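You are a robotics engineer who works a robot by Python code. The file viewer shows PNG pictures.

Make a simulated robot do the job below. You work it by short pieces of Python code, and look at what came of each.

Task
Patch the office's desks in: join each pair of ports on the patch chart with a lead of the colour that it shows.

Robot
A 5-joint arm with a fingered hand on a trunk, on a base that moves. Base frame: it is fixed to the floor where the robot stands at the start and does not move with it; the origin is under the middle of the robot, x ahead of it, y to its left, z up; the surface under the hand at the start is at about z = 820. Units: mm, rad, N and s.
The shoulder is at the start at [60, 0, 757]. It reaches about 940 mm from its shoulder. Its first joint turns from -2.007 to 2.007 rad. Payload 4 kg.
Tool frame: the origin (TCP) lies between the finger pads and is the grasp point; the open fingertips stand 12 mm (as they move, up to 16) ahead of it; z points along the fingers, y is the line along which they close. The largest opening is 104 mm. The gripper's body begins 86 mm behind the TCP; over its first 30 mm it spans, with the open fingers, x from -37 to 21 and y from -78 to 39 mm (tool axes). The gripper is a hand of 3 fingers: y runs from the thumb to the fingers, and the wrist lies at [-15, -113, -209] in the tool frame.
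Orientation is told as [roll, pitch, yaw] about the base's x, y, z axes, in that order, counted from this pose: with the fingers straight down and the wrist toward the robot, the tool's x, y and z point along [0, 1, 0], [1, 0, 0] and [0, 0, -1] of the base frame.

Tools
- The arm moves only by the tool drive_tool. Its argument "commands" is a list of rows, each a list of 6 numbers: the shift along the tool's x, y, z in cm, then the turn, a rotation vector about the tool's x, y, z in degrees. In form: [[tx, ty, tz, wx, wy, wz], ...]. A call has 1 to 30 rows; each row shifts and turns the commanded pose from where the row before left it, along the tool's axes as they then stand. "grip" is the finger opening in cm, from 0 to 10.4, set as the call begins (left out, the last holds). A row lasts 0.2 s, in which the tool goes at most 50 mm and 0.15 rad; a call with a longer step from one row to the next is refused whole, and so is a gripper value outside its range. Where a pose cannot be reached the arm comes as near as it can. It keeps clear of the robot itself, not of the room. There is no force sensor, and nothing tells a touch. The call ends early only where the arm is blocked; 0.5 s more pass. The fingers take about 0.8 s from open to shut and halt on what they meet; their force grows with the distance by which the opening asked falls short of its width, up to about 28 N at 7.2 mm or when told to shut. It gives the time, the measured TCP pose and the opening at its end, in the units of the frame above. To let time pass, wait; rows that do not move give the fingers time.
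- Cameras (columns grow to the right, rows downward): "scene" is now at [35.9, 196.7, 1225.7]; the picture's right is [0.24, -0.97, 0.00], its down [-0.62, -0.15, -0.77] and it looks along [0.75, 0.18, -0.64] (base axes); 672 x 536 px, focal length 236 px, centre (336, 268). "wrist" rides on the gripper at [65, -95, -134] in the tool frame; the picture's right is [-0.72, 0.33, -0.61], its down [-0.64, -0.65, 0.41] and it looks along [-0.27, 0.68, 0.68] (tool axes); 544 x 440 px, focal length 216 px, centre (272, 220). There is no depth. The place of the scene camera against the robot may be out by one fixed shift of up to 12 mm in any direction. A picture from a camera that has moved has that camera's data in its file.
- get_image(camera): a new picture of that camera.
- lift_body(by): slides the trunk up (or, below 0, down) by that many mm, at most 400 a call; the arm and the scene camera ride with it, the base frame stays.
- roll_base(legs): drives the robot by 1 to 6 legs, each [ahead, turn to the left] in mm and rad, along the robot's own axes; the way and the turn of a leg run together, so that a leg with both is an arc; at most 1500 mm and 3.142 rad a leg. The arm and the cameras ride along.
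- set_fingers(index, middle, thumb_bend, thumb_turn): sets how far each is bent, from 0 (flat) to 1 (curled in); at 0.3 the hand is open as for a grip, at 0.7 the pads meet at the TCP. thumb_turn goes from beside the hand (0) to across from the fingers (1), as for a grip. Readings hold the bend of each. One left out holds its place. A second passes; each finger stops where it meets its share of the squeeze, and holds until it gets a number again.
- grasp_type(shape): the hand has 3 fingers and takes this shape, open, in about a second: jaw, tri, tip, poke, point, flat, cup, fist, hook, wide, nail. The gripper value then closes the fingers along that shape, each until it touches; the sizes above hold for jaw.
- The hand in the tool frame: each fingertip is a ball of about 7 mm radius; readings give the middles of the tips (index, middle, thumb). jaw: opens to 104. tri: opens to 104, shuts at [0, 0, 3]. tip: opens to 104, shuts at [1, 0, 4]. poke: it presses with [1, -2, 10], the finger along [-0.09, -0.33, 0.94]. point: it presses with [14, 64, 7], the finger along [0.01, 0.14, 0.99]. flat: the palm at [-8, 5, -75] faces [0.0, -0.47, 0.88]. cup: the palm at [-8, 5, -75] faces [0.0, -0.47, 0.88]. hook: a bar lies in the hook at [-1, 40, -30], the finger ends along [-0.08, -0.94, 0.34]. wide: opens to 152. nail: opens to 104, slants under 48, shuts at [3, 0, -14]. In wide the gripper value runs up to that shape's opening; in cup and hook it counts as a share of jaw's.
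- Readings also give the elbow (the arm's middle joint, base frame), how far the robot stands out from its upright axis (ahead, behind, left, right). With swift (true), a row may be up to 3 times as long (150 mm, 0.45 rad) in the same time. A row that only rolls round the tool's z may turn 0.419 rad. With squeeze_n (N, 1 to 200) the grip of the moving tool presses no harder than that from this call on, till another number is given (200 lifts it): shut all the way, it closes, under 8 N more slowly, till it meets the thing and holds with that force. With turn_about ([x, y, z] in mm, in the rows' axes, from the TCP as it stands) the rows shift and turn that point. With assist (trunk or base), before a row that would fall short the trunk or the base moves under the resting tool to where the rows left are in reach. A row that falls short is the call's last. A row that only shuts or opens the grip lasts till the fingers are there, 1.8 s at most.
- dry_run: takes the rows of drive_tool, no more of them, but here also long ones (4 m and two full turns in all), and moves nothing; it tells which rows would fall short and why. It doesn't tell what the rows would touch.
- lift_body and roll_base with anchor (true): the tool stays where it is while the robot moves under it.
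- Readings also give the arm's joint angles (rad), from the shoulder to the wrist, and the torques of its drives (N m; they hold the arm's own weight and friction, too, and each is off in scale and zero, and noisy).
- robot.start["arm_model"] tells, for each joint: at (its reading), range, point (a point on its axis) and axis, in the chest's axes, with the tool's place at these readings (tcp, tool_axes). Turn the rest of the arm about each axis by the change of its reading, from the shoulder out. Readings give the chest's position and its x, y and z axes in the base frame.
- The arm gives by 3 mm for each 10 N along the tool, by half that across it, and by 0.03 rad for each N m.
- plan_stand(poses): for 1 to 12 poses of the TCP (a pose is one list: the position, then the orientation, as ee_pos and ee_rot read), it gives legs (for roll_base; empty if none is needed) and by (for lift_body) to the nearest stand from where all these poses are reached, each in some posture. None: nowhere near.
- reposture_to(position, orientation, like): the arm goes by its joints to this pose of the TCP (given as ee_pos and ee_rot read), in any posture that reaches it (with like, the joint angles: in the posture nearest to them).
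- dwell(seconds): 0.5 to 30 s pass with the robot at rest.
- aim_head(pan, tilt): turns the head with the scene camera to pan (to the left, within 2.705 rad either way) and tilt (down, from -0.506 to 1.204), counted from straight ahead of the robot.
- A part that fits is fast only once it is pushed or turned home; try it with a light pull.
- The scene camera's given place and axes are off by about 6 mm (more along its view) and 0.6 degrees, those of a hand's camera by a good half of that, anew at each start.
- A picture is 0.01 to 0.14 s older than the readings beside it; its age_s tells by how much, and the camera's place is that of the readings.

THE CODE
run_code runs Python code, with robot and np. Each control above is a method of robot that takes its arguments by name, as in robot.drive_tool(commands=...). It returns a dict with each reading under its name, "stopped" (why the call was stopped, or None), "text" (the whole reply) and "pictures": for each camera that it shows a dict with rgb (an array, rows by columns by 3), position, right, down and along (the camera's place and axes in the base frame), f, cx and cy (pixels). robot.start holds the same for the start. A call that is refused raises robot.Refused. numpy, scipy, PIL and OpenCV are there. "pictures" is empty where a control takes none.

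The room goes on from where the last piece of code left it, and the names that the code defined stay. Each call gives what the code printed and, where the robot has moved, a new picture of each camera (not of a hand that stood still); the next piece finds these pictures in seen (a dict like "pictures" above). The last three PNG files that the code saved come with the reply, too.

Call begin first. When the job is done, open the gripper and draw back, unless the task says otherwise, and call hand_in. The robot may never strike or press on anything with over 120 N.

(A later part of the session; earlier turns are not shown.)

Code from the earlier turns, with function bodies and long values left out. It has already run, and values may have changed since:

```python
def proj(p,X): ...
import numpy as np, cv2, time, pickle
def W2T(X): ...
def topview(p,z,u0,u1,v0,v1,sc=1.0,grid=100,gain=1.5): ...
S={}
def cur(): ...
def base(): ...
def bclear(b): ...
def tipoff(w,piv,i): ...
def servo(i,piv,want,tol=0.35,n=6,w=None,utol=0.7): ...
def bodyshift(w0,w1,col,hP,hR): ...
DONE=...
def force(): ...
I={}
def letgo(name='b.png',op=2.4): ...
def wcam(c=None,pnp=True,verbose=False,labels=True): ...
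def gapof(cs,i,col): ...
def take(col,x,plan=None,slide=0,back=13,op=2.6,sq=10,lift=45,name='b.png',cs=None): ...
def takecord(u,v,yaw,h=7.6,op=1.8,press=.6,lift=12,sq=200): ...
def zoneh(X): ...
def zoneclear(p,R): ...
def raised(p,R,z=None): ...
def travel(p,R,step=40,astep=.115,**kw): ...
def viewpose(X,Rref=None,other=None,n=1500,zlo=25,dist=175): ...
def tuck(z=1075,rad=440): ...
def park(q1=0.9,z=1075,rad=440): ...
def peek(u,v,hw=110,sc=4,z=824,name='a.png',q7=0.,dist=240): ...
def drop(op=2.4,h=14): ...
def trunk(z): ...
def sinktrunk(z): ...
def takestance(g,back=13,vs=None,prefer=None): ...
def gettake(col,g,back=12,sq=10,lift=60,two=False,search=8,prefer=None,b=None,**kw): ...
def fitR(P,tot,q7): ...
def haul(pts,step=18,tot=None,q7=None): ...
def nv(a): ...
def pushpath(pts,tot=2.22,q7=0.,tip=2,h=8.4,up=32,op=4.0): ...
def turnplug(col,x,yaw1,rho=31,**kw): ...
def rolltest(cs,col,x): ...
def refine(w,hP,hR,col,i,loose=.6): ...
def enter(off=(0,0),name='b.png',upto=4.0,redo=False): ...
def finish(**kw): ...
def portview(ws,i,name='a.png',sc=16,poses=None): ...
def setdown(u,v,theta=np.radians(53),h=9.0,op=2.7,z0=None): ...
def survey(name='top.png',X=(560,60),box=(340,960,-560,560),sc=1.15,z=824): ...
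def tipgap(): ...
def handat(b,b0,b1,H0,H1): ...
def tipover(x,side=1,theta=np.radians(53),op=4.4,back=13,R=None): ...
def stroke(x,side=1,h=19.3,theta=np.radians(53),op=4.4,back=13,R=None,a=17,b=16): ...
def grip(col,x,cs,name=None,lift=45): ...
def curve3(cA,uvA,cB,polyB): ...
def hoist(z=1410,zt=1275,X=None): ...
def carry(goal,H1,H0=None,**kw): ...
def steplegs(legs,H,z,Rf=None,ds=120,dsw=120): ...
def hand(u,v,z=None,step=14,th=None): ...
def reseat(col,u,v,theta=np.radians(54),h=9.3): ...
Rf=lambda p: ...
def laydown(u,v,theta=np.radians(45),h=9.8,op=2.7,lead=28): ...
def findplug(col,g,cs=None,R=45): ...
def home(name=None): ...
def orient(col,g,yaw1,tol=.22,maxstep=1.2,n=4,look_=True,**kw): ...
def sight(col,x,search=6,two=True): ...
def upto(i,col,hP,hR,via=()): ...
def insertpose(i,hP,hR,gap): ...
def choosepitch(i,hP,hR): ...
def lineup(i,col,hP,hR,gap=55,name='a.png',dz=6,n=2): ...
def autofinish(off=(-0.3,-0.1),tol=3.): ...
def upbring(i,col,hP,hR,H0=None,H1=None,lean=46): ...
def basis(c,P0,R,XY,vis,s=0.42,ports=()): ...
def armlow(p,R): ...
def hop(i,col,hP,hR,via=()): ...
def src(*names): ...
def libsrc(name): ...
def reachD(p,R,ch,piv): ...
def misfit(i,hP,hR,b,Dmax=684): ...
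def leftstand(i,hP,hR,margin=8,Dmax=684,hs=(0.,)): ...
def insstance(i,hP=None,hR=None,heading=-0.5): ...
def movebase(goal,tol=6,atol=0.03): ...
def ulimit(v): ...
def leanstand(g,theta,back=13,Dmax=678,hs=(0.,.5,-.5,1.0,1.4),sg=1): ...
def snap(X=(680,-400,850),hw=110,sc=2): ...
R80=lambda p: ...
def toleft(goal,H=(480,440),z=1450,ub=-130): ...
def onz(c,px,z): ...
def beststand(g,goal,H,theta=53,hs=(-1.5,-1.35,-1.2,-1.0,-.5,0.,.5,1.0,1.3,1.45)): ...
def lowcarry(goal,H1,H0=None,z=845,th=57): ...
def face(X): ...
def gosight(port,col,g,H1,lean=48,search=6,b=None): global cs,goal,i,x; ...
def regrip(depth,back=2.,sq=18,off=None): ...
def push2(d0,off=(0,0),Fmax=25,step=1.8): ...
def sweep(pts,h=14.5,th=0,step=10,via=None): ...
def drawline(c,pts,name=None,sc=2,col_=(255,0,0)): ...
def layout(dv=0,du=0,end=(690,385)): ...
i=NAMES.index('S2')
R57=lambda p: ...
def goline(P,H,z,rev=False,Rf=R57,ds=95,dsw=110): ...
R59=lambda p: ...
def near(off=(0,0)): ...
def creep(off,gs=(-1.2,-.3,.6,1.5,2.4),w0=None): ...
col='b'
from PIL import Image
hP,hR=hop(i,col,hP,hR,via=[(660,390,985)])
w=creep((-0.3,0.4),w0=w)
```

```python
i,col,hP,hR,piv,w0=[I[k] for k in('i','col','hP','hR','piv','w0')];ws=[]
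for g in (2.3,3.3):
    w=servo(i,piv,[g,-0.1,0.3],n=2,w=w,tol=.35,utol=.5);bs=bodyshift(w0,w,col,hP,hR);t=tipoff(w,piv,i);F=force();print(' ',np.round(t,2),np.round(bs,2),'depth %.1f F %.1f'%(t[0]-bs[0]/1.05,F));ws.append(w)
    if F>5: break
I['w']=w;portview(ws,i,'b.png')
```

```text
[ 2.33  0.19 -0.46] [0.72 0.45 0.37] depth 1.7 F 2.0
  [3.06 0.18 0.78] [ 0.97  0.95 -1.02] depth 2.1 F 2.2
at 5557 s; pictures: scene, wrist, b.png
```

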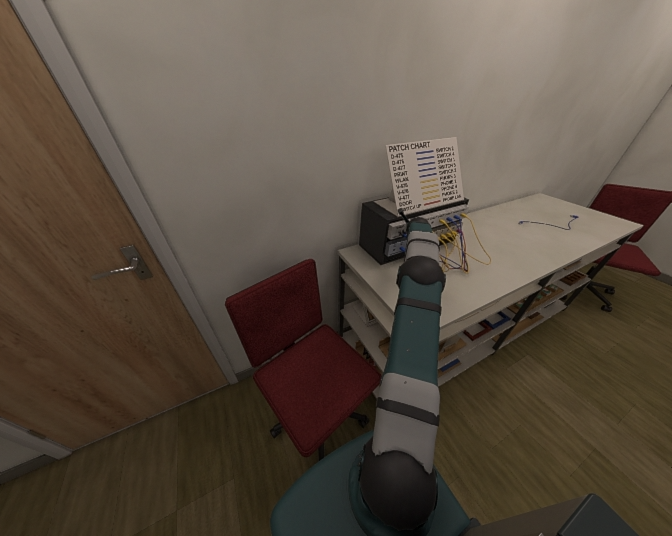

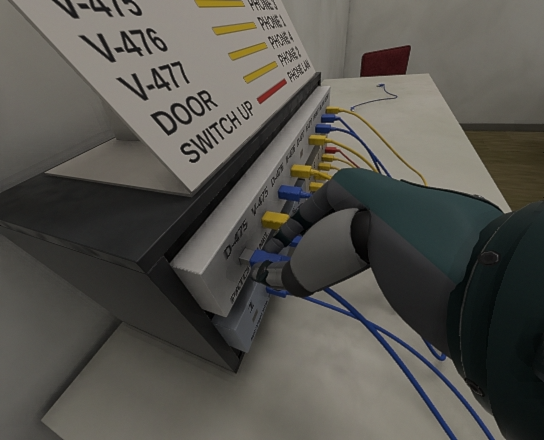

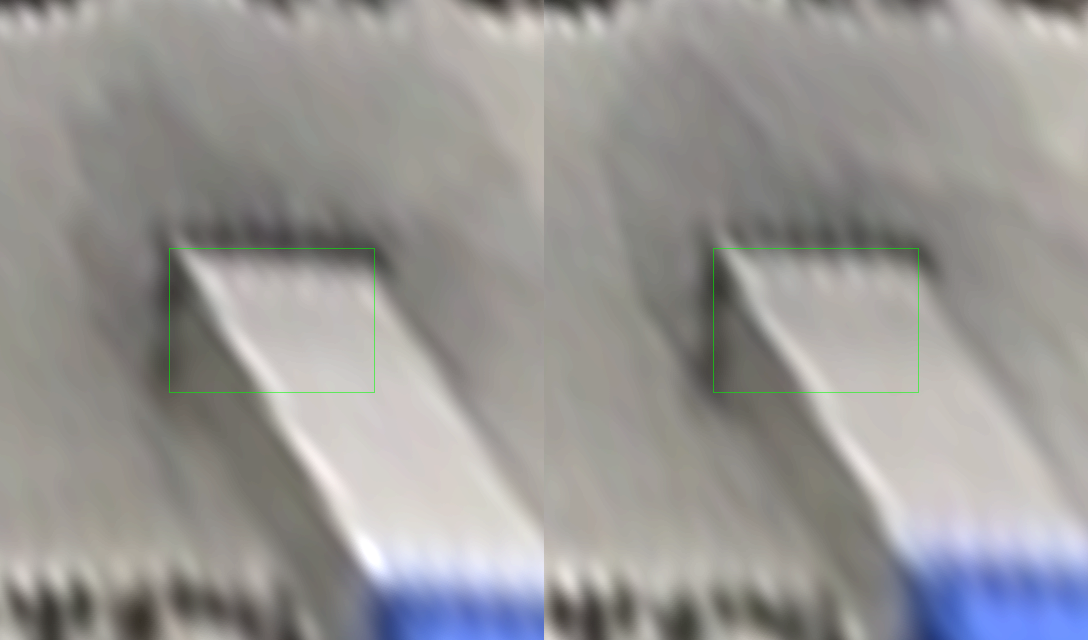

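```python
I['off']=np.array([0.1,0.2]);ok=home();print(ok);portview([I['w']],i,'b.png')
```

```text
[ 4.3 -0.   1.3] [ 1.4  1.3 -1.7] depth 3.0 F 4.5 sq 10 gap 22.6
  [6.6 0.5 1.5] [ 1.2  1.2 -2.9] depth 5.4 F 5.0 sq 10 gap 24.2
  [ 8.8 -0.4  0.8] [ 1.6  1.4 -3. ] depth 7.2 F 7.2 sq 10 gap 24.2
  [ 9.8 -0.3  1.8] [ 2.3  1.2 -2.6] depth 7.7 F 9.7 sq 14 gap 23.9
  [13.3 -0.1  0.8] [ 2.3  1.2 -3.3] depth 11.0 F 10.0 sq 14 gap 23.2
  [14.4  0.   1.4] [ 1.6  1.5 -3.9] depth 12.8 F 10.6 sq 14 gap 23.2
  [15.3  0.   1.1] [ 2.2  1.1 -3.4] depth 13.2 F 15.3 sq 14 gap 23.2
True
at 5561 s; pictures: scene, wrist, b.png
```

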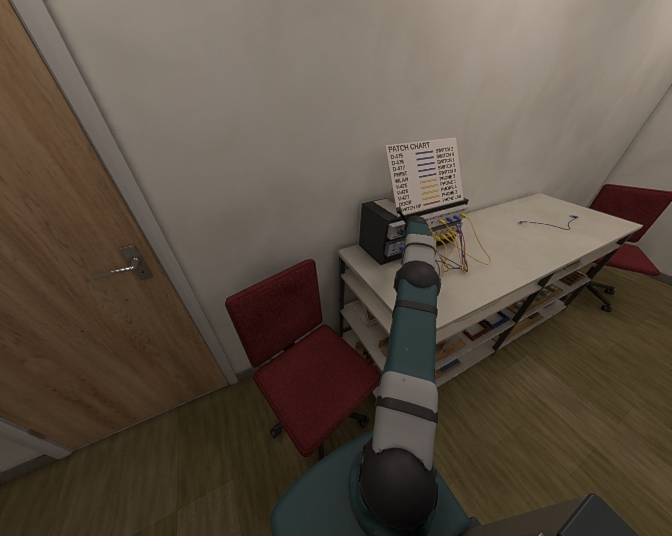

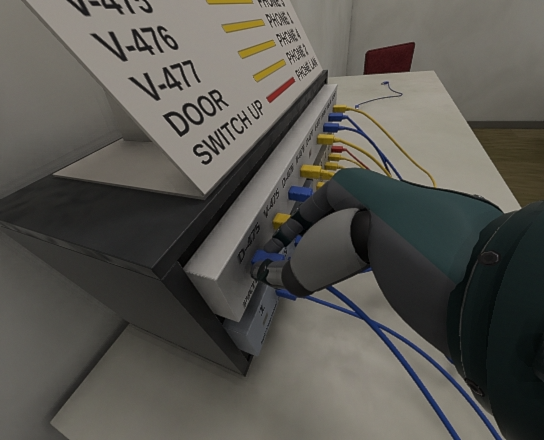

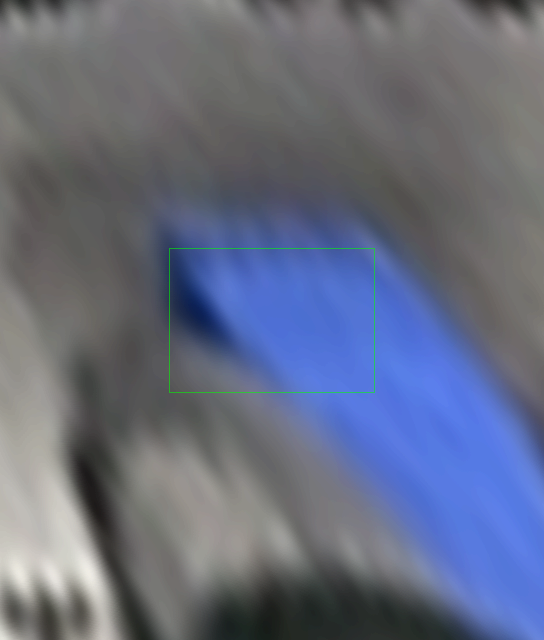

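```python
letgo();print(DONE,W2T(cur()[0]))
```

```text
pulled with 3.1 N [12.076  0.528 -1.442]
gap to the panel -0.1 0.4
{'P4': 'y', 'PLAN': 'r', 'S5': 'b', 'SUP': 'r', 'P3': 'y', 'P2': 'y', 'P1': 'y', 'DOOR': 'y', 'PRINT': 'b', 'V476': 'y', 'S4': 'b', 'D476': 'b', 'S3': 'b', 'WLAN': 'b', 'S2': 'b', 'V475': 'y', 'V477': 'y', 'D475': 'b'} [ 677.955  349.514 1070.6  ]
at 5569 s; pictures: scene, wrist, b.png
```

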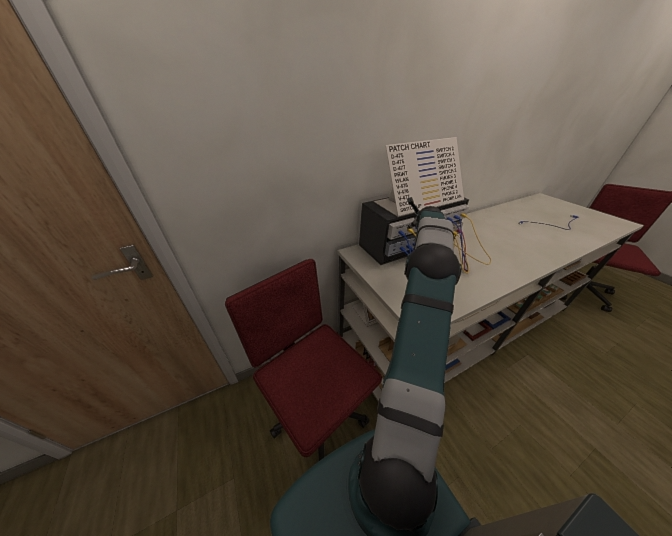

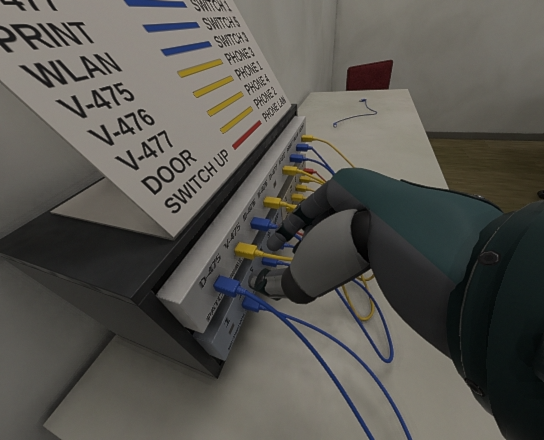

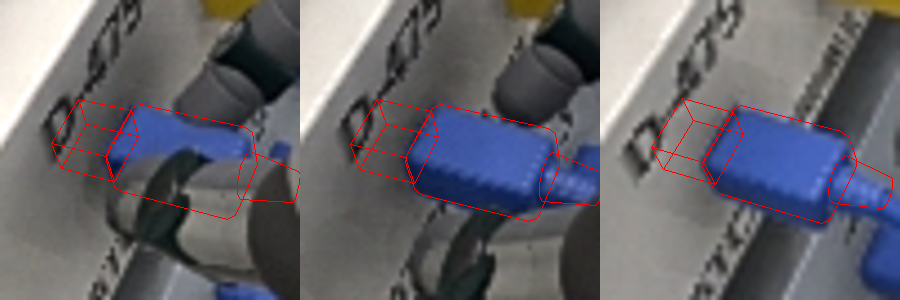

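```python
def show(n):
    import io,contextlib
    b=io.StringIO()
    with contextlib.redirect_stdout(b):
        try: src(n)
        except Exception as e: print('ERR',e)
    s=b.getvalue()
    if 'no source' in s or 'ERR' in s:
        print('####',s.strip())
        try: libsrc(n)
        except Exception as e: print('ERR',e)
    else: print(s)
for n in ['take','leanstand','observe','layout','laydown','toleft','pushpath','orient','tuck','peek','survey','look','topview','hand','lev','carry','steplegs','goline']: show(n)
hand(620,400,1120,step=20,th=70)
```

```text
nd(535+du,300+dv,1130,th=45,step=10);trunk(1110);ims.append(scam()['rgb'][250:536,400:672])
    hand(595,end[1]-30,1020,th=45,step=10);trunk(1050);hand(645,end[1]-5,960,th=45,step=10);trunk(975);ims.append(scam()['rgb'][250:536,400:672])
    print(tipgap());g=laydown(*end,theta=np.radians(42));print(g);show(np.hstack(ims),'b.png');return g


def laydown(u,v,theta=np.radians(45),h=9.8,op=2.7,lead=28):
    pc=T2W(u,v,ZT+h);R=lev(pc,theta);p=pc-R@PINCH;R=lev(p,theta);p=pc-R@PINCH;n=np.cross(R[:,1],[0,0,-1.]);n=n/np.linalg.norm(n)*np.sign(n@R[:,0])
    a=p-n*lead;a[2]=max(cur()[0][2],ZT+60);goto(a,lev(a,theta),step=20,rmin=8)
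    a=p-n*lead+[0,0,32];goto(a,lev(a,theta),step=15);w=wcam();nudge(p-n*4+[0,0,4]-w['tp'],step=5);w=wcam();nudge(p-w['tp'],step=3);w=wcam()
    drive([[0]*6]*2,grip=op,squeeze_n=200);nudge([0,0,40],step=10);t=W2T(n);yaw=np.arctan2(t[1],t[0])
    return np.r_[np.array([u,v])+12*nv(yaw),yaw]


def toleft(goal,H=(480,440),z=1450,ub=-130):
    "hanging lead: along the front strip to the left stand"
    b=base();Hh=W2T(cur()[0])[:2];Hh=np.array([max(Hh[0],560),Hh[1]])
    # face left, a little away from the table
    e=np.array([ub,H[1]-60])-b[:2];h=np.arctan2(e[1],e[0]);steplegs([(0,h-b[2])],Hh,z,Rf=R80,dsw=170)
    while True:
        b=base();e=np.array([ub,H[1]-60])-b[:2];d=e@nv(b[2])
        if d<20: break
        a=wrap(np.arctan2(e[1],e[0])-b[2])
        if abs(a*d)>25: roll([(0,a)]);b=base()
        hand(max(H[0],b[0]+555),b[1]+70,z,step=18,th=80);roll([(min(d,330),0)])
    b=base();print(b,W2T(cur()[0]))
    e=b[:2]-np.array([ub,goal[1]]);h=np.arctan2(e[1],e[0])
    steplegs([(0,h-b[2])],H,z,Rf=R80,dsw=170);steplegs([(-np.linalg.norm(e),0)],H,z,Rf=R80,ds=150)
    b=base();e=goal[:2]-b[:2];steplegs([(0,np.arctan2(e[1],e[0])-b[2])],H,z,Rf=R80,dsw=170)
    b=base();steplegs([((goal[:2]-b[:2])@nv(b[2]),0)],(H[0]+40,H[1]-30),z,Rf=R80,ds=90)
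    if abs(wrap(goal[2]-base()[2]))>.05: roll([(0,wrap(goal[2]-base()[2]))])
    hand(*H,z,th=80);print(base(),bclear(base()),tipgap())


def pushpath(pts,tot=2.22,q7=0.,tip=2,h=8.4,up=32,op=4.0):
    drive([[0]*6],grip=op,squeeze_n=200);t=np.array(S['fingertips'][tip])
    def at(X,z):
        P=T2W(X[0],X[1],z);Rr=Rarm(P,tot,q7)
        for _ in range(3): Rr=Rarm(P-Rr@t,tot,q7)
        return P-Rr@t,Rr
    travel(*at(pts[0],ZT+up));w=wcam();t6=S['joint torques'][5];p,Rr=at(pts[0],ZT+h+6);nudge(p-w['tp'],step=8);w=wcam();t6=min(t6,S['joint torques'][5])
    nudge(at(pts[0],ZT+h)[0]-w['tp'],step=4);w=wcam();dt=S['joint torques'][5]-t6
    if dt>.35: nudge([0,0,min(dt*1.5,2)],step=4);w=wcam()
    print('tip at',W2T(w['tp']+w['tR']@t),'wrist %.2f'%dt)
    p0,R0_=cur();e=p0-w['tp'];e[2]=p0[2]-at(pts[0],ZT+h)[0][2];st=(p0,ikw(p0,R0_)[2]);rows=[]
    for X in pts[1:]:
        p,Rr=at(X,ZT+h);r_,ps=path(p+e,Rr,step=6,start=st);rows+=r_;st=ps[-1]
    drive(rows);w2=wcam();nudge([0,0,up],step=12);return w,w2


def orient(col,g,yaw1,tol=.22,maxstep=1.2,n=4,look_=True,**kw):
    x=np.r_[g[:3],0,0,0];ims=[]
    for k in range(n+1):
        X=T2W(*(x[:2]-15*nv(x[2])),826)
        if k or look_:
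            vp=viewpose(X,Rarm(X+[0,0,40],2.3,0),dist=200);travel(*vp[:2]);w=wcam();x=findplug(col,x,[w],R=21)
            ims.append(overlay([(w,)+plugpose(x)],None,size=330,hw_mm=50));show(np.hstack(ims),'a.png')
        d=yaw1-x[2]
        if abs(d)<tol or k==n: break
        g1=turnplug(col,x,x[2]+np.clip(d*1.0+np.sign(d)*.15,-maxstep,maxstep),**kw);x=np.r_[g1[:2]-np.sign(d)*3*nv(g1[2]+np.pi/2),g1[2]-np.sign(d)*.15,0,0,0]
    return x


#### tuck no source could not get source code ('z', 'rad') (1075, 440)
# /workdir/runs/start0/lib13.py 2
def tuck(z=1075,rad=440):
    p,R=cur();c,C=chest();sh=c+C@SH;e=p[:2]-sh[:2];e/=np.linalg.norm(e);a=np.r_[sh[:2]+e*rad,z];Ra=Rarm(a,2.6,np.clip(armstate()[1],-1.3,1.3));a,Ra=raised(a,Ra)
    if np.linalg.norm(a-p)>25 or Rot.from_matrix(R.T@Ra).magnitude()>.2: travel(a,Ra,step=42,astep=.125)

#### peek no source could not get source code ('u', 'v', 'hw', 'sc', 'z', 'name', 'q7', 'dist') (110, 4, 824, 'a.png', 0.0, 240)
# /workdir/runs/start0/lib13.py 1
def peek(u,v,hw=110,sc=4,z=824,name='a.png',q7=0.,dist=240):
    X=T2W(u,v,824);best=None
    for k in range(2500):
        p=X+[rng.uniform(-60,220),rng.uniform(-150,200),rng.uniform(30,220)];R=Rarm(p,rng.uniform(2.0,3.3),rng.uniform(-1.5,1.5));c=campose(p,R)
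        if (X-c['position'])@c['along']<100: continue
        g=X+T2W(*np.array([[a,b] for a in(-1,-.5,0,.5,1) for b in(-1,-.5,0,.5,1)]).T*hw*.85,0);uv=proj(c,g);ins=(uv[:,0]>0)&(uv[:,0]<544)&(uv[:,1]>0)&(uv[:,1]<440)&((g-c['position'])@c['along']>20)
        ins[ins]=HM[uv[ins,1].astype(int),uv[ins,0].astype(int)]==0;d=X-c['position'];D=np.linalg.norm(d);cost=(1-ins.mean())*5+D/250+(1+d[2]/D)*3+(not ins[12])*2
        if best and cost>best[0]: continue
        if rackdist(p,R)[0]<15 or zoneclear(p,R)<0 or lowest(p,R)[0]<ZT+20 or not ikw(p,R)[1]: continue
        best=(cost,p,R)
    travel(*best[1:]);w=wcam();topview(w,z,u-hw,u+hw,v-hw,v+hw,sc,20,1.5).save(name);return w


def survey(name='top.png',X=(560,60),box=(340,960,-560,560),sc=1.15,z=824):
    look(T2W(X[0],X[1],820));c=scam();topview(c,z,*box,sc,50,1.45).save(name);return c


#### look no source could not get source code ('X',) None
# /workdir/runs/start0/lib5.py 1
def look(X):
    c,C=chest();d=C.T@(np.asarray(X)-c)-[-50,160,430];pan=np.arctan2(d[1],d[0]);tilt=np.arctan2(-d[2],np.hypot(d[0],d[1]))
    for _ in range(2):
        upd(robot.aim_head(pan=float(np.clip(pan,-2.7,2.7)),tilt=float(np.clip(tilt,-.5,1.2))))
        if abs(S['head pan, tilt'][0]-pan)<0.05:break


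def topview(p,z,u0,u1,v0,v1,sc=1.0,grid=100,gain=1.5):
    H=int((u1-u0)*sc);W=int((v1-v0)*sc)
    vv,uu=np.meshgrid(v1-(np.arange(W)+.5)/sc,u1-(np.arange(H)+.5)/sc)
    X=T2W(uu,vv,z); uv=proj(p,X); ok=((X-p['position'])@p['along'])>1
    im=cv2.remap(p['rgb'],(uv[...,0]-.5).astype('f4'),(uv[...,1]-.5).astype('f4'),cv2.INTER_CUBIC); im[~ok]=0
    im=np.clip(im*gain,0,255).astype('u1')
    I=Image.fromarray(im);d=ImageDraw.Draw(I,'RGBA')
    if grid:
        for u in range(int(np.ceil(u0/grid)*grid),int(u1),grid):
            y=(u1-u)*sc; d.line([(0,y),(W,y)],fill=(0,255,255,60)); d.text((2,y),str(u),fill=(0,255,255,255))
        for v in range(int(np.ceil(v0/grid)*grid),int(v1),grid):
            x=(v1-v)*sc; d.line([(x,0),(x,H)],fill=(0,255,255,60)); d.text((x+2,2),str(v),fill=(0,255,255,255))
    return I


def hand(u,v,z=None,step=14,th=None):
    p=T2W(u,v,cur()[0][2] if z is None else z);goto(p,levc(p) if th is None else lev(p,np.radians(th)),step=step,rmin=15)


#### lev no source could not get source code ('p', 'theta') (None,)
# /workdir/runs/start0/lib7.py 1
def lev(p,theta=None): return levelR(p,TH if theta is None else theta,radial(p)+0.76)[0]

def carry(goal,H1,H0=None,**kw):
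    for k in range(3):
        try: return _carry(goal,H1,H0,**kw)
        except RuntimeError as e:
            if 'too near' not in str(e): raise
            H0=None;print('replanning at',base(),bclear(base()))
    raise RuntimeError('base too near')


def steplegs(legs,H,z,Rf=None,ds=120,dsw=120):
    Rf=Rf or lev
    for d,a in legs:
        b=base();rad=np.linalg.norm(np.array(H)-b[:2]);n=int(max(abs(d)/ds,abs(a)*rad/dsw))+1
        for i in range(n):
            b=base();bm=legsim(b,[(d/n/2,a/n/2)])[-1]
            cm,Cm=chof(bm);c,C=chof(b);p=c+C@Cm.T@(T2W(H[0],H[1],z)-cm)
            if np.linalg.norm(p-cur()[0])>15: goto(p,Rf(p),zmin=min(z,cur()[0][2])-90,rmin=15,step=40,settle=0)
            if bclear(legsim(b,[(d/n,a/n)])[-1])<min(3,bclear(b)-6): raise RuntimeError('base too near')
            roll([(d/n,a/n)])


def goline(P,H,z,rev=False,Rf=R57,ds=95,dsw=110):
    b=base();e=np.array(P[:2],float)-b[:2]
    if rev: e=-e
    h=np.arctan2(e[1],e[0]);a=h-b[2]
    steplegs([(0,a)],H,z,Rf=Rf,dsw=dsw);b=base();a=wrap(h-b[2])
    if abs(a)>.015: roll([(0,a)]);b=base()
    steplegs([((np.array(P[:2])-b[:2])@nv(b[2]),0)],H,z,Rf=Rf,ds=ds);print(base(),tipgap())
at 5571 s; pictures: scene, wrist
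```

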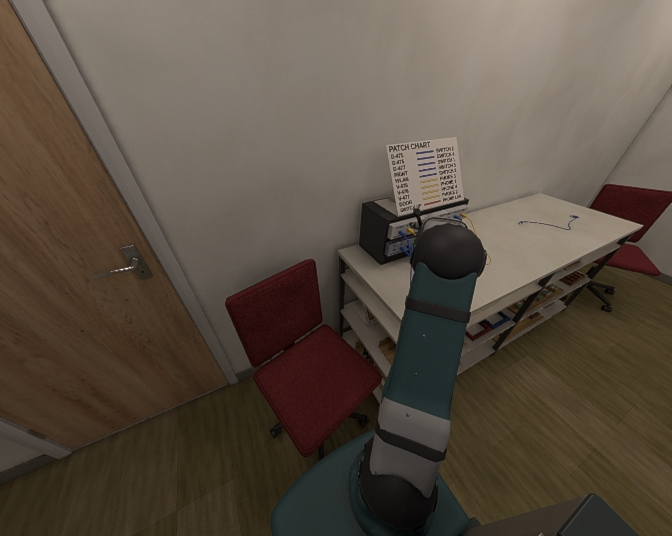

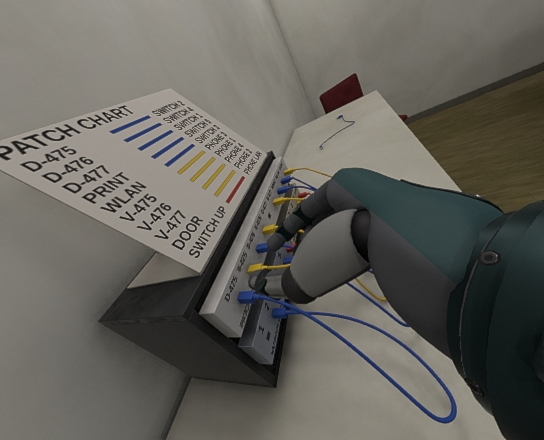

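```python
psrc=show
try: libsrc('show')
except Exception as e: print(e)
for n in ['take','leanstand','observe','layout']: psrc(n)
```

```text
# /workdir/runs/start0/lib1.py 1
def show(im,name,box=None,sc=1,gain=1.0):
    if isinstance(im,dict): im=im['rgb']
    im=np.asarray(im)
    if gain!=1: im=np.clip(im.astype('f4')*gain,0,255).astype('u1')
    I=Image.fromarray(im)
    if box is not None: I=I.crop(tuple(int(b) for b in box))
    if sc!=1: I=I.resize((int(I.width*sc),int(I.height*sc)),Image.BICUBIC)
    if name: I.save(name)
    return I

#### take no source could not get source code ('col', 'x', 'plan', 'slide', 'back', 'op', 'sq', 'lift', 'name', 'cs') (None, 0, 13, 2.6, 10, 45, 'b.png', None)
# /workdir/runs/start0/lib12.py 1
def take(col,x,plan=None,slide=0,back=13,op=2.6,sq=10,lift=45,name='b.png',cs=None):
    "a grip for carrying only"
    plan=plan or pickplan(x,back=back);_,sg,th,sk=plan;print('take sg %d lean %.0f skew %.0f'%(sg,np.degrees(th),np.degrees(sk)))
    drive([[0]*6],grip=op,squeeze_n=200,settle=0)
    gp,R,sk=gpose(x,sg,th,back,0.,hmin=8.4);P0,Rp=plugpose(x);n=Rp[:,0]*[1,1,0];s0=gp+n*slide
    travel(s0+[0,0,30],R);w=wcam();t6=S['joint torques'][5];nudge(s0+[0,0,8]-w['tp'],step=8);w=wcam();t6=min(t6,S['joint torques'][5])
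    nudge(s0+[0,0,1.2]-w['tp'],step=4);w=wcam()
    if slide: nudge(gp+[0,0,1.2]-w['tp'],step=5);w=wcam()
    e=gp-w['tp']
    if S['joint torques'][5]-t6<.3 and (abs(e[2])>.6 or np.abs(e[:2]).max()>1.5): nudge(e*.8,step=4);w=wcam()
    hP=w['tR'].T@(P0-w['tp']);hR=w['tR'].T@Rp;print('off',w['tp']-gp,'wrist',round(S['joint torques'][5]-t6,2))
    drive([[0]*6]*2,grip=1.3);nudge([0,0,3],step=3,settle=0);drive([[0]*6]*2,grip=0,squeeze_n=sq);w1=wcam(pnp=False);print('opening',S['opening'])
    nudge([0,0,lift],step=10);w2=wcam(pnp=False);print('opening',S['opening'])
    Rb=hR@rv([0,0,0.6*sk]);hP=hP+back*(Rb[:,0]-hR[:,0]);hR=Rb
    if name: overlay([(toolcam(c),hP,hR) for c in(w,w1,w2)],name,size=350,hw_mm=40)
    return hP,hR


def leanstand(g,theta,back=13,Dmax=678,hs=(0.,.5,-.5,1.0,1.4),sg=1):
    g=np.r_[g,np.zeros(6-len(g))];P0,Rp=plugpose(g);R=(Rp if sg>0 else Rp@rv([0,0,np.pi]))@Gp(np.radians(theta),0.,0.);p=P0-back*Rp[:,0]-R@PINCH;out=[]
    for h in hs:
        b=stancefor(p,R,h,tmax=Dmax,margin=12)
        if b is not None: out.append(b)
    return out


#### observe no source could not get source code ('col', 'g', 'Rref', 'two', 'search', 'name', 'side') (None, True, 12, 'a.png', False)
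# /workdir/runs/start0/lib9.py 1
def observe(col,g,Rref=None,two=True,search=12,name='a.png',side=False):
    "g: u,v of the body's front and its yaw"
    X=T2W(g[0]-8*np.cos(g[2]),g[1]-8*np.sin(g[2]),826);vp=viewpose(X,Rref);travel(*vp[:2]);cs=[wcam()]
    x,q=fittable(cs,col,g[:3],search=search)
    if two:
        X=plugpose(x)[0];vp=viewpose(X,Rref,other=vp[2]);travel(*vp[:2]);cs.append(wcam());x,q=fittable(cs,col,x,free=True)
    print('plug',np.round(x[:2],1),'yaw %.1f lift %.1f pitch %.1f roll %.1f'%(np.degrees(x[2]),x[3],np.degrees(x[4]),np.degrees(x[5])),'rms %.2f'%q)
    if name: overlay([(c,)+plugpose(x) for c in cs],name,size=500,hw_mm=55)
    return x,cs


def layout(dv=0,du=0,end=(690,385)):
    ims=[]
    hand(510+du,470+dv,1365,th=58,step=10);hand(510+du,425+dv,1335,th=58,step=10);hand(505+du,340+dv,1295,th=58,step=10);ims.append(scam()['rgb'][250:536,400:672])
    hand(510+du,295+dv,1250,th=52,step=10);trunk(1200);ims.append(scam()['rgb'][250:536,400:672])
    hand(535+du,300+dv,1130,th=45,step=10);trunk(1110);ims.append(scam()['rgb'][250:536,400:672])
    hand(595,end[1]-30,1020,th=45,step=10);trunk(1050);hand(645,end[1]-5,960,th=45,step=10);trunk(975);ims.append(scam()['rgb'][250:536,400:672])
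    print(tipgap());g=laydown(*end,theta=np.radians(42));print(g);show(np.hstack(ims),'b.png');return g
at 5571 s; pictures: none, as the robot has not moved
```

```python
def show(im,name,box=None,sc=1,gain=1.0):
    if isinstance(im,dict): im=im['rgb']
    im=np.asarray(im)
    if gain!=1: im=np.clip(im.astype('f4')*gain,0,255).astype('u1')
    I=Image.fromarray(im)
    if box is not None: I=I.crop(tuple(int(b) for b in box))
    if sc!=1: I=I.resize((int(I.width*sc),int(I.height*sc)),Image.BICUBIC)
    if name: I.save(name)
    return I
w=wcam();topview(w,824,340,900,150,600,1.8,50,1.5).save('a.png')
for n in ['movebase','park','face','turnplug','sweep','stroke','gpose','pickplan','trunk','roll']: psrc(n)
for yaw in (10,20,30,40,50):
    print(yaw,[np.round(b,2) for b in leanstand(np.array([620,-1088,np.radians(yaw)]),28)])
```

```text
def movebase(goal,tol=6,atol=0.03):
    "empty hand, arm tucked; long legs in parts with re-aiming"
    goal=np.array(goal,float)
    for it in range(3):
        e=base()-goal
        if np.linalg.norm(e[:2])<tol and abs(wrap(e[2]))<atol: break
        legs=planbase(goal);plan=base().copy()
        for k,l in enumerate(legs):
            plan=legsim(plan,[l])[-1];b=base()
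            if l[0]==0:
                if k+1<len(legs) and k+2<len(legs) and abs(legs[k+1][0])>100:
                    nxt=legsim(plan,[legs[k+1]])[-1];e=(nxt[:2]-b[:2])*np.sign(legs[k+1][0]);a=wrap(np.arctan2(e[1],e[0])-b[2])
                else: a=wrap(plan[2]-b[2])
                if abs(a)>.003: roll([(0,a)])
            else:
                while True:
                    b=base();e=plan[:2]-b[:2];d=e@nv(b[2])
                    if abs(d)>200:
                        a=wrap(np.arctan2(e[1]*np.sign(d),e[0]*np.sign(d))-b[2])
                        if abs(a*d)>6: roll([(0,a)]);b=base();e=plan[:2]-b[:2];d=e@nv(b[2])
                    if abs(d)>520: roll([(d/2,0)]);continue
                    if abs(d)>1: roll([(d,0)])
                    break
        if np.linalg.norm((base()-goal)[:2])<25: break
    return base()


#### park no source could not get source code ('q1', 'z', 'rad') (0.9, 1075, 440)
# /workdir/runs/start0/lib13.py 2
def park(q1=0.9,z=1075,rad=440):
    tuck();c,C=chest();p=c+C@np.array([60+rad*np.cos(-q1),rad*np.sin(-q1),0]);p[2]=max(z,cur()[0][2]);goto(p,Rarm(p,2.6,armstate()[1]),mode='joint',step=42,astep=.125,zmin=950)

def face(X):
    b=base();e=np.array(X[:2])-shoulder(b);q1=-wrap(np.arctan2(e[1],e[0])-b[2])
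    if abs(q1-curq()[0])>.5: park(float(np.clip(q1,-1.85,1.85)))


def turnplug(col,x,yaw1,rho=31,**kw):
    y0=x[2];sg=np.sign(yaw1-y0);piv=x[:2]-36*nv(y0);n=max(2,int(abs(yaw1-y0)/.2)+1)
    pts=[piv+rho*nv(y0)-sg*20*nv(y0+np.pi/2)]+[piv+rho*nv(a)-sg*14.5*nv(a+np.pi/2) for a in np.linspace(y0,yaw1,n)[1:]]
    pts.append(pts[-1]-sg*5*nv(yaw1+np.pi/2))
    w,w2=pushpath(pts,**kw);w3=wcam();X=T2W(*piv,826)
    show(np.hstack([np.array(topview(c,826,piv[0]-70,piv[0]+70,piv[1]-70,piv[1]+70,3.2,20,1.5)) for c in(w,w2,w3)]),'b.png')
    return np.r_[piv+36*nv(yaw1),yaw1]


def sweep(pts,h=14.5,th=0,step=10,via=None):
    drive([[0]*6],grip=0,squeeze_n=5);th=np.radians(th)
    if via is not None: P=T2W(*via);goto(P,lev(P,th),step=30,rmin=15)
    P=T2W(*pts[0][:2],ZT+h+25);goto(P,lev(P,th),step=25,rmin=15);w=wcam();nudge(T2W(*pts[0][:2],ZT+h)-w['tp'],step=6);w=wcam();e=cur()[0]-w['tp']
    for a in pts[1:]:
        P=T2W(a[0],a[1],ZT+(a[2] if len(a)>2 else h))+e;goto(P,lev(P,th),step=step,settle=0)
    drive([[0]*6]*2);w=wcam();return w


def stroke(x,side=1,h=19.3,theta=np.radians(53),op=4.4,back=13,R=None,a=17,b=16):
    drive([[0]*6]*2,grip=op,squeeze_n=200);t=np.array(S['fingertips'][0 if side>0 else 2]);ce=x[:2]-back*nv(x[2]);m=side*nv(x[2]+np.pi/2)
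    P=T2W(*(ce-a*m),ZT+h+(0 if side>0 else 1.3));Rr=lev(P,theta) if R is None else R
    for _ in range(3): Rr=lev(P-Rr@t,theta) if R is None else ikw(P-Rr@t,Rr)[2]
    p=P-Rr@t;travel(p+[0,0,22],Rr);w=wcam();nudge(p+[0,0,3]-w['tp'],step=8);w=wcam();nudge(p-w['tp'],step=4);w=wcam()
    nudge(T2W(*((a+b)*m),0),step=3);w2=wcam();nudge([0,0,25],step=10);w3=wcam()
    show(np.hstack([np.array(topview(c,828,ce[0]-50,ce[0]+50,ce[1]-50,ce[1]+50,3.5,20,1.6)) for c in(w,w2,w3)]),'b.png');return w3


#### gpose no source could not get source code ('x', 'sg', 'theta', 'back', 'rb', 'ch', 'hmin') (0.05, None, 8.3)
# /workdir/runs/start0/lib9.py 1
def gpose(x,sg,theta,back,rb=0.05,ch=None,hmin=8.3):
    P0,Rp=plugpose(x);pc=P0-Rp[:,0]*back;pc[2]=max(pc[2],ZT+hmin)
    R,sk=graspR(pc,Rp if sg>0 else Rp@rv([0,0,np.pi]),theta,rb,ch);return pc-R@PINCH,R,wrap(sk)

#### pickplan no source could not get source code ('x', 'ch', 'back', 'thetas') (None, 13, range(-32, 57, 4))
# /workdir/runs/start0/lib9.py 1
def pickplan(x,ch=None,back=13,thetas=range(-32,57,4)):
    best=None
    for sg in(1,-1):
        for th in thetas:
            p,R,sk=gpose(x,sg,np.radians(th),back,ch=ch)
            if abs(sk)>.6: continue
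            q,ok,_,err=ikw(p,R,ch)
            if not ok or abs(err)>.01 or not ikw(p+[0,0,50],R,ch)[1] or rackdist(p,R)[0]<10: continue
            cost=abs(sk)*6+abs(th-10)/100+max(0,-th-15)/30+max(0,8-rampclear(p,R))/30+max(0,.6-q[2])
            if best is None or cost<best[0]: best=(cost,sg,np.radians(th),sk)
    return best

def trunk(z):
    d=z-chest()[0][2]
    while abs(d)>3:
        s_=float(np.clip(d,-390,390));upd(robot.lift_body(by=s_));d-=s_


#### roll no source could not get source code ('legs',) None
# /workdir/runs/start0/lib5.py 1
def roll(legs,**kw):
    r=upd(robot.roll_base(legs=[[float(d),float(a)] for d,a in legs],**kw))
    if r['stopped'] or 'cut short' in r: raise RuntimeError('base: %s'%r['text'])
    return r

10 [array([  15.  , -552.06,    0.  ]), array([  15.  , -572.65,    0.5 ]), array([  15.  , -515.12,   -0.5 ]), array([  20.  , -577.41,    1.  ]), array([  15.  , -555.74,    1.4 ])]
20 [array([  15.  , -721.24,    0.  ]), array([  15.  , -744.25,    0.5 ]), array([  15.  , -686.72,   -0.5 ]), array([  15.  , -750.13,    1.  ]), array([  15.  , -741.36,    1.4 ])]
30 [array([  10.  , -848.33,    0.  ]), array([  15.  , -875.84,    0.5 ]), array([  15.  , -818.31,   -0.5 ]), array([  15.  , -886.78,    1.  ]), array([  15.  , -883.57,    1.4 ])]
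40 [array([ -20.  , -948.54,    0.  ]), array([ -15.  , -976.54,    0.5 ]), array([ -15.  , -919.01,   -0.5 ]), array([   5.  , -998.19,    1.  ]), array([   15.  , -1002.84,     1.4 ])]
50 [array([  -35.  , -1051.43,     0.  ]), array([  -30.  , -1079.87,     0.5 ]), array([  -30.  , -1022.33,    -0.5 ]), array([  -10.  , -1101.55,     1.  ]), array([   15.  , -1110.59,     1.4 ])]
at 5571 s; pictures: a.png
```

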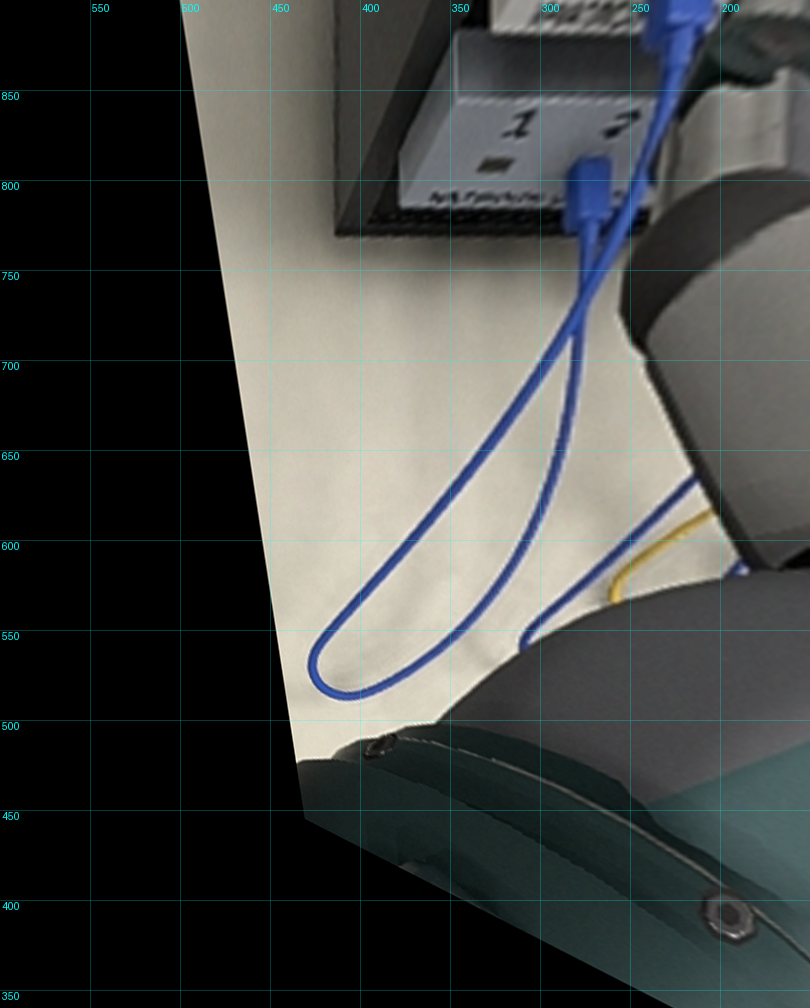

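```python
ws=[wcam()]
hand(600,470,1040,step=20,th=60);ws.append(wcam())
hand(640,480,960,step=20,th=60);ws.append(wcam())
show(np.hstack([ws[1]['rgb'],ws[2]['rgb']]),'a.png',sc=1.6,gain=1.4)
psrc('onz');psrc('drawline')
```

```text
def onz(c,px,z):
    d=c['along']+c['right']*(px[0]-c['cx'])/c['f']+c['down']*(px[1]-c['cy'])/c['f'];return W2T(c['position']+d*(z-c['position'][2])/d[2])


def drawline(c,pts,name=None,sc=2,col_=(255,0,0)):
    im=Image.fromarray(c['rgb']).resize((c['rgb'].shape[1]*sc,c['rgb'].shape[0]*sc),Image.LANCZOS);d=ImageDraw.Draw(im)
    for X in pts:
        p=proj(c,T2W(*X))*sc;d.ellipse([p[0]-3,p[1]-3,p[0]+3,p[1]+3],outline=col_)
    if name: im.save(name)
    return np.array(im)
at 5574 s; pictures: scene, wrist, a.png
```

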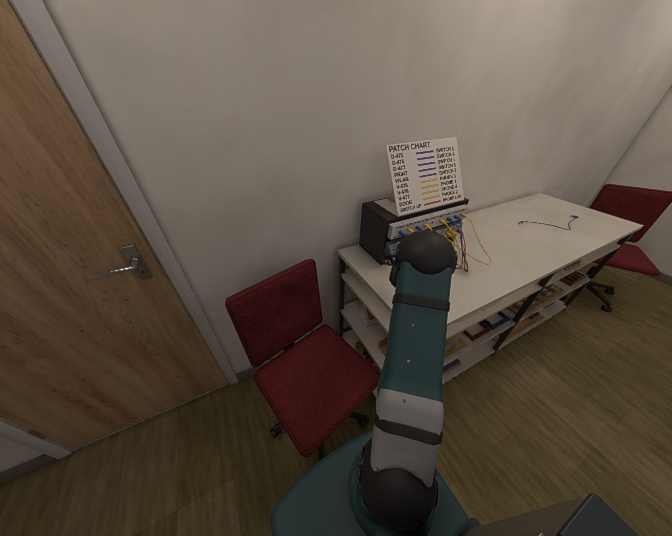

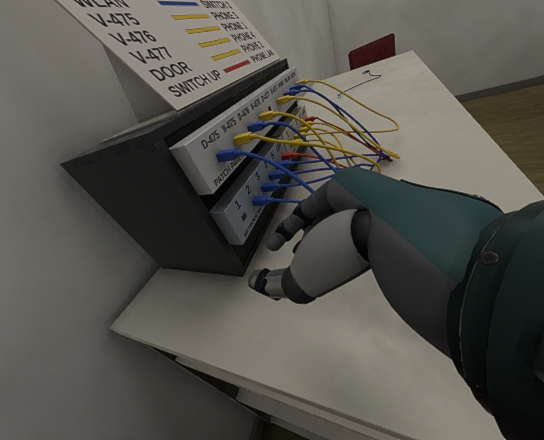

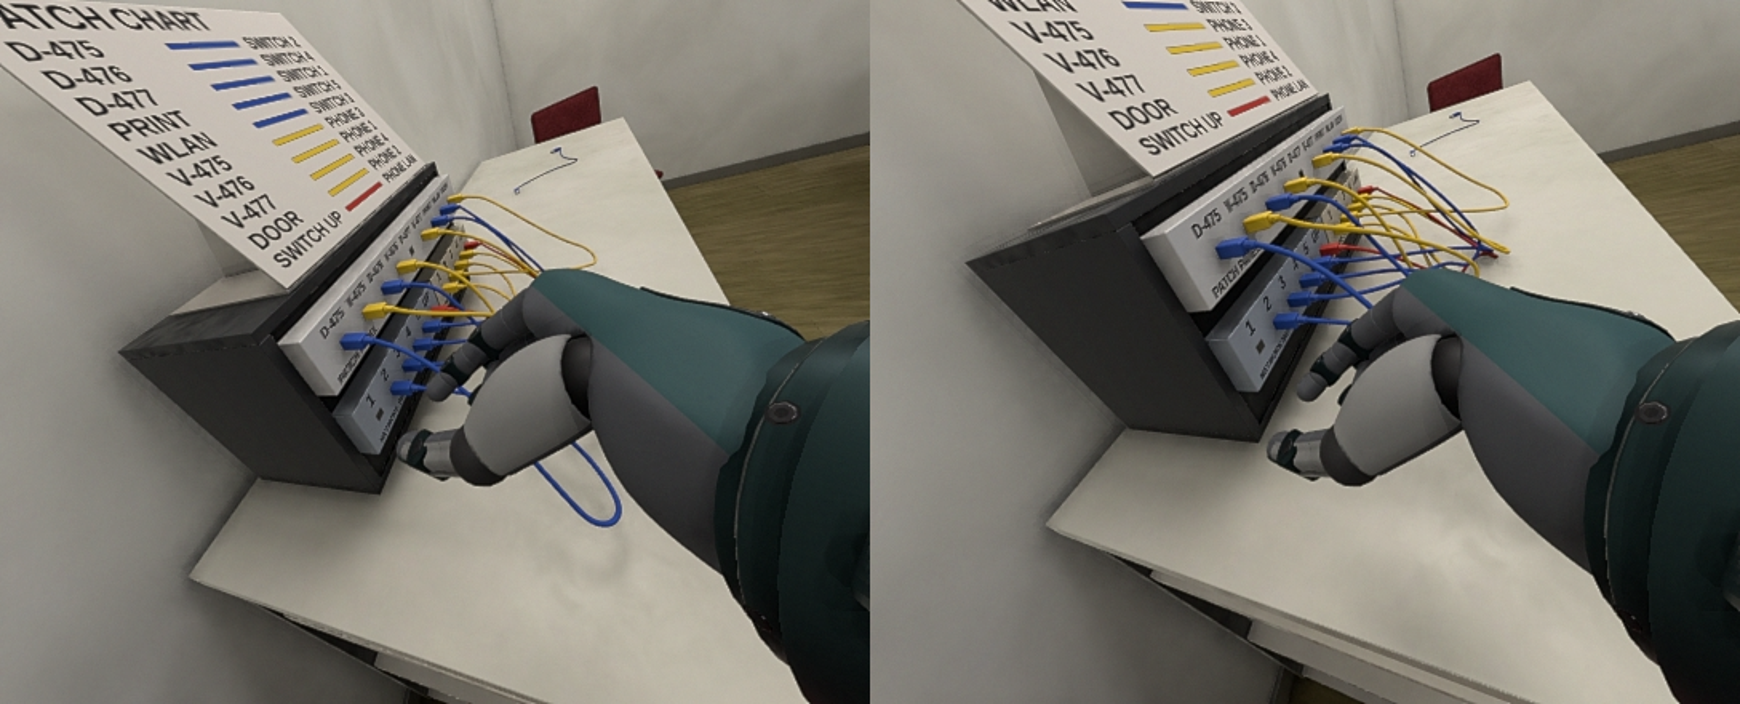

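```python
def ray(c,px):
    d=c['along']+c['right']*(px[0]-c['cx'])/c['f']+c['down']*(px[1]-c['cy'])/c['f'];return c['position'],d/np.linalg.norm(d)
def tri(obs):
    A=np.zeros((3,3));b=np.zeros(3)
    for c,px in obs:
        o,d=ray(c,px);M=np.eye(3)-np.outer(d,d);A+=M;b+=M@o
    X=np.linalg.solve(A,b);return W2T(X),[np.round(proj(c,X)-px,1) for c,px in obs]
print(tri([(ws[0],(449,421)),(ws[1],(379,327))]))
hand(620,470,1100,step=20,th=60);tuck();print(base(),W2T(cur()[0]))
```

```text
(array([524.206, 436.578, 872.4  ]), [array([-0.1, -0. ]), array([0.1, 0. ])])
[ 10.969 916.282   0.004] [ 411.041  640.04  1074.8  ]
at 5578 s; pictures: scene, wrist
```

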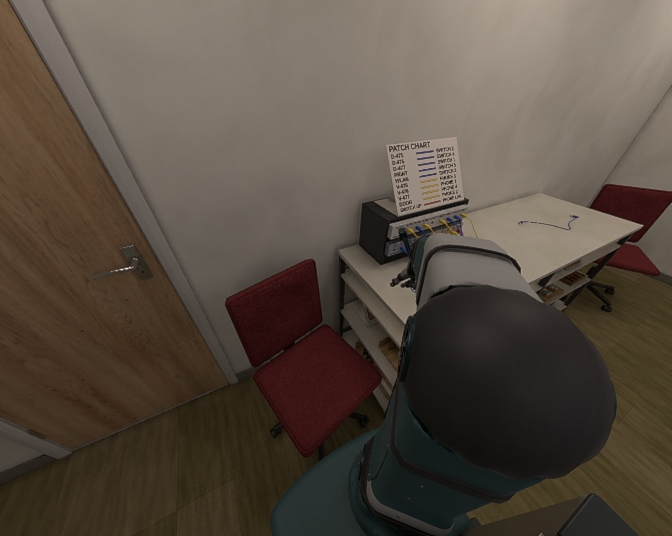

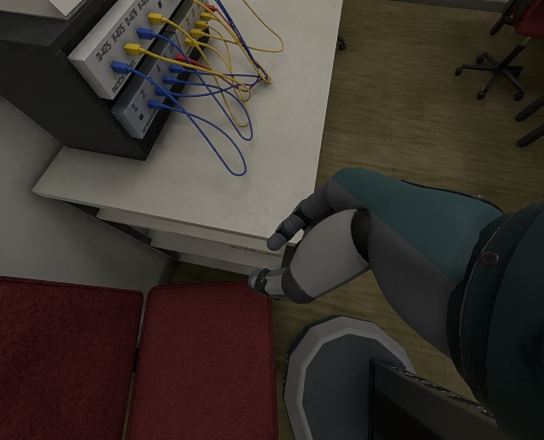

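```python
for n in ['bclear','ulimit','stancefor','R80','R57','levelR','viewpose','findplug','beststand','insstance','leftstand']: psrc(n)
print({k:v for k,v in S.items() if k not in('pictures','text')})
for v in range(-900,1001,200): print(v,[round(bclear(np.array([u,v,-1.57])),0) for u in (15,-30,-80)])
for yaw in (10,20,30,40,50):
    print(yaw,[np.round(b,2) for b in leanstand(np.array([620,-1088,np.radians(yaw)]),28,hs=(-1.57,))],[np.round(b,2) for b in leanstand(np.array([620,-1088,np.radians(yaw)]),45,hs=(-1.57,))])
```

```text
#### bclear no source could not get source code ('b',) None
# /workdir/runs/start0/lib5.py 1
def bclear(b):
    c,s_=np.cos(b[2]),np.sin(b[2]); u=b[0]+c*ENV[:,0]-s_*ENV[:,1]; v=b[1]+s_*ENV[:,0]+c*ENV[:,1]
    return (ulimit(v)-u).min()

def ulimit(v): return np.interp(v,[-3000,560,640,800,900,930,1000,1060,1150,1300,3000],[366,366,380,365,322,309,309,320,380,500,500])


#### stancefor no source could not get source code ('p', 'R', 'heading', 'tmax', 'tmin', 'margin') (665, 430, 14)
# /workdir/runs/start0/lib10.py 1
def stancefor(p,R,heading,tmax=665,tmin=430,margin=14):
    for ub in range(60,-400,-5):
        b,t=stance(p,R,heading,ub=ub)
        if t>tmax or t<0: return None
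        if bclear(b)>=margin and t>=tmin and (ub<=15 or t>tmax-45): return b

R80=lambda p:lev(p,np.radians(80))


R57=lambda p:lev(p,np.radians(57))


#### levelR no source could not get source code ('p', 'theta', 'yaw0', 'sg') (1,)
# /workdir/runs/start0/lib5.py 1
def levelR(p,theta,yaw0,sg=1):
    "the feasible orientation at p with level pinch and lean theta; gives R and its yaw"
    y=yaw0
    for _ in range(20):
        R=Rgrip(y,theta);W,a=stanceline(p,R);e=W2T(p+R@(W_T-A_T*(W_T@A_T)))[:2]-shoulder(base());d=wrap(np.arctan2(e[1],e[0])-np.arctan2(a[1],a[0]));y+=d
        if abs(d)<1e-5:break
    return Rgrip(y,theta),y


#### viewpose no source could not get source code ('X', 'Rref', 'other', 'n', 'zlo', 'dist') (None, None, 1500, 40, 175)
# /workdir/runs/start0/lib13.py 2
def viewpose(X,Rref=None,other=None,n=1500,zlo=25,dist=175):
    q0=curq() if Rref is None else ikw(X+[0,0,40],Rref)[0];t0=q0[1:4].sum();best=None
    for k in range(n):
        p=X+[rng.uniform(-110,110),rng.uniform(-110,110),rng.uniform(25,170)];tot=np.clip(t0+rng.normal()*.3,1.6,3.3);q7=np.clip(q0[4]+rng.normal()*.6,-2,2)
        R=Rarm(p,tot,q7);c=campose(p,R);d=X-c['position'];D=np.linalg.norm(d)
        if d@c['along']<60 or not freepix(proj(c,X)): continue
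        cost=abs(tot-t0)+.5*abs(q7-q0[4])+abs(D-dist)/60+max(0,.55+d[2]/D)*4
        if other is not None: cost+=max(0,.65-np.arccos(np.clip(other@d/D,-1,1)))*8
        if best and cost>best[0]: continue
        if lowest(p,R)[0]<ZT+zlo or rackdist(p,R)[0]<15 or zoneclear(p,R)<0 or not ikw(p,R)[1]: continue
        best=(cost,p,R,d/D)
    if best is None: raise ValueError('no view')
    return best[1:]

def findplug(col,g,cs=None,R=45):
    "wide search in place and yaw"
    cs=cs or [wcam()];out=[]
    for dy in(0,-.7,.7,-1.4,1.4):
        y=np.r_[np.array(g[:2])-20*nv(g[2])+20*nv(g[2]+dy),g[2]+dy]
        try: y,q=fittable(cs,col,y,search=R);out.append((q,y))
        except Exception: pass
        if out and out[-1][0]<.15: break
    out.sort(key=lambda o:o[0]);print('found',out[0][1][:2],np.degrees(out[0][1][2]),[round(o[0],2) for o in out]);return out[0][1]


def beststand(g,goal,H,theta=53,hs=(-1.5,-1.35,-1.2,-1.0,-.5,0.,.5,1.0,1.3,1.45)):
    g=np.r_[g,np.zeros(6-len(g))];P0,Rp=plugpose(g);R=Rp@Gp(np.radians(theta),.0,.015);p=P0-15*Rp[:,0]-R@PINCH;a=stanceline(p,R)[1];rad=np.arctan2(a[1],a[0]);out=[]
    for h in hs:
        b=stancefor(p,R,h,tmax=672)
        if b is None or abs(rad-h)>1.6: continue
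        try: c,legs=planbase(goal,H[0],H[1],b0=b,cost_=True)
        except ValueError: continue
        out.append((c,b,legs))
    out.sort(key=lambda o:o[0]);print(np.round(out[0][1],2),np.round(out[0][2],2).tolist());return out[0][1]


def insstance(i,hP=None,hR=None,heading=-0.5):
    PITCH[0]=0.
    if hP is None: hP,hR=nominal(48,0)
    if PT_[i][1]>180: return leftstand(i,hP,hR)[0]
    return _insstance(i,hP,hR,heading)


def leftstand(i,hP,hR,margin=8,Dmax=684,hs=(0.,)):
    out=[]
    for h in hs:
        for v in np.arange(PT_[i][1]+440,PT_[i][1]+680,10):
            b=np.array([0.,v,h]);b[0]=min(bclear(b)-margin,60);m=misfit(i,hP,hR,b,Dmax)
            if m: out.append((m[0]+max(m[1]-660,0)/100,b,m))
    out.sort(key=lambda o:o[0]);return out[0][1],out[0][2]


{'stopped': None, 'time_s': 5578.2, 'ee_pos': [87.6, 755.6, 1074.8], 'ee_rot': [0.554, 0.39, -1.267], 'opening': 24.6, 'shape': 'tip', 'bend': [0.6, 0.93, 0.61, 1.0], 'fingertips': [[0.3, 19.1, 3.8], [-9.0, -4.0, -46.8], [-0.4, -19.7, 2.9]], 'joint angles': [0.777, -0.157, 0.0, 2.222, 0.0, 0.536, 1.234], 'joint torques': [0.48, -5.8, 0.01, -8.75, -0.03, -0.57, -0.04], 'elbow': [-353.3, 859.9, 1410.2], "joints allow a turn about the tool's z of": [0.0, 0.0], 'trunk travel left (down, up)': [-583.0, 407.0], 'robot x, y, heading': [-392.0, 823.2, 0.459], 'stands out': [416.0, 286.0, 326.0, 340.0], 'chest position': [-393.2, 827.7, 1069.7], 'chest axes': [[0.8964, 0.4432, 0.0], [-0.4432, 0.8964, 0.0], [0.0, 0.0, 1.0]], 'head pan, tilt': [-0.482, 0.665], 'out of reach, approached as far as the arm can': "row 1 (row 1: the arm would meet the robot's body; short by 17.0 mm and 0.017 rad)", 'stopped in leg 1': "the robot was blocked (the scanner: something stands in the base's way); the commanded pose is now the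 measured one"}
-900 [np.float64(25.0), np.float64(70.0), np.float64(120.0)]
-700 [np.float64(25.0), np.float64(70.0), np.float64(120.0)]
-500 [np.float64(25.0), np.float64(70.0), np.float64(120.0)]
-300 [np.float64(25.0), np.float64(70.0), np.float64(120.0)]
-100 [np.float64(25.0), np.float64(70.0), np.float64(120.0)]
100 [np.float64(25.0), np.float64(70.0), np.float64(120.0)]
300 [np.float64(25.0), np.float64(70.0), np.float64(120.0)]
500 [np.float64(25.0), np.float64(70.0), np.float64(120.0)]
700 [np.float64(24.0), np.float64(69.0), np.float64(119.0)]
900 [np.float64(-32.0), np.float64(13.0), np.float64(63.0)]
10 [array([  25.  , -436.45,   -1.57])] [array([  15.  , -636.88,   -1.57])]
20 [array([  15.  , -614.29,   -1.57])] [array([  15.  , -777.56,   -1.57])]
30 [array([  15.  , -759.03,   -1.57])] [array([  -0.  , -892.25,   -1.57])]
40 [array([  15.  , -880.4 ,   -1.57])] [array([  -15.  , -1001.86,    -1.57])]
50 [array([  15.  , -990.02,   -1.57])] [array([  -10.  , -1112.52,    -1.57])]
at 5578 s; pictures: none, as the robot has not moved
```

```python
tuck();print(movebase((10,-700,-1.5)));face((620,-1088));trunk(975)
c=survey('a.png',X=(620,-850),box=(340,960,-1250,-500),sc=1.4)
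```

```text
[  11.081 -703.489   -1.498]
at 5602 s; pictures: scene, wrist, a.png
```

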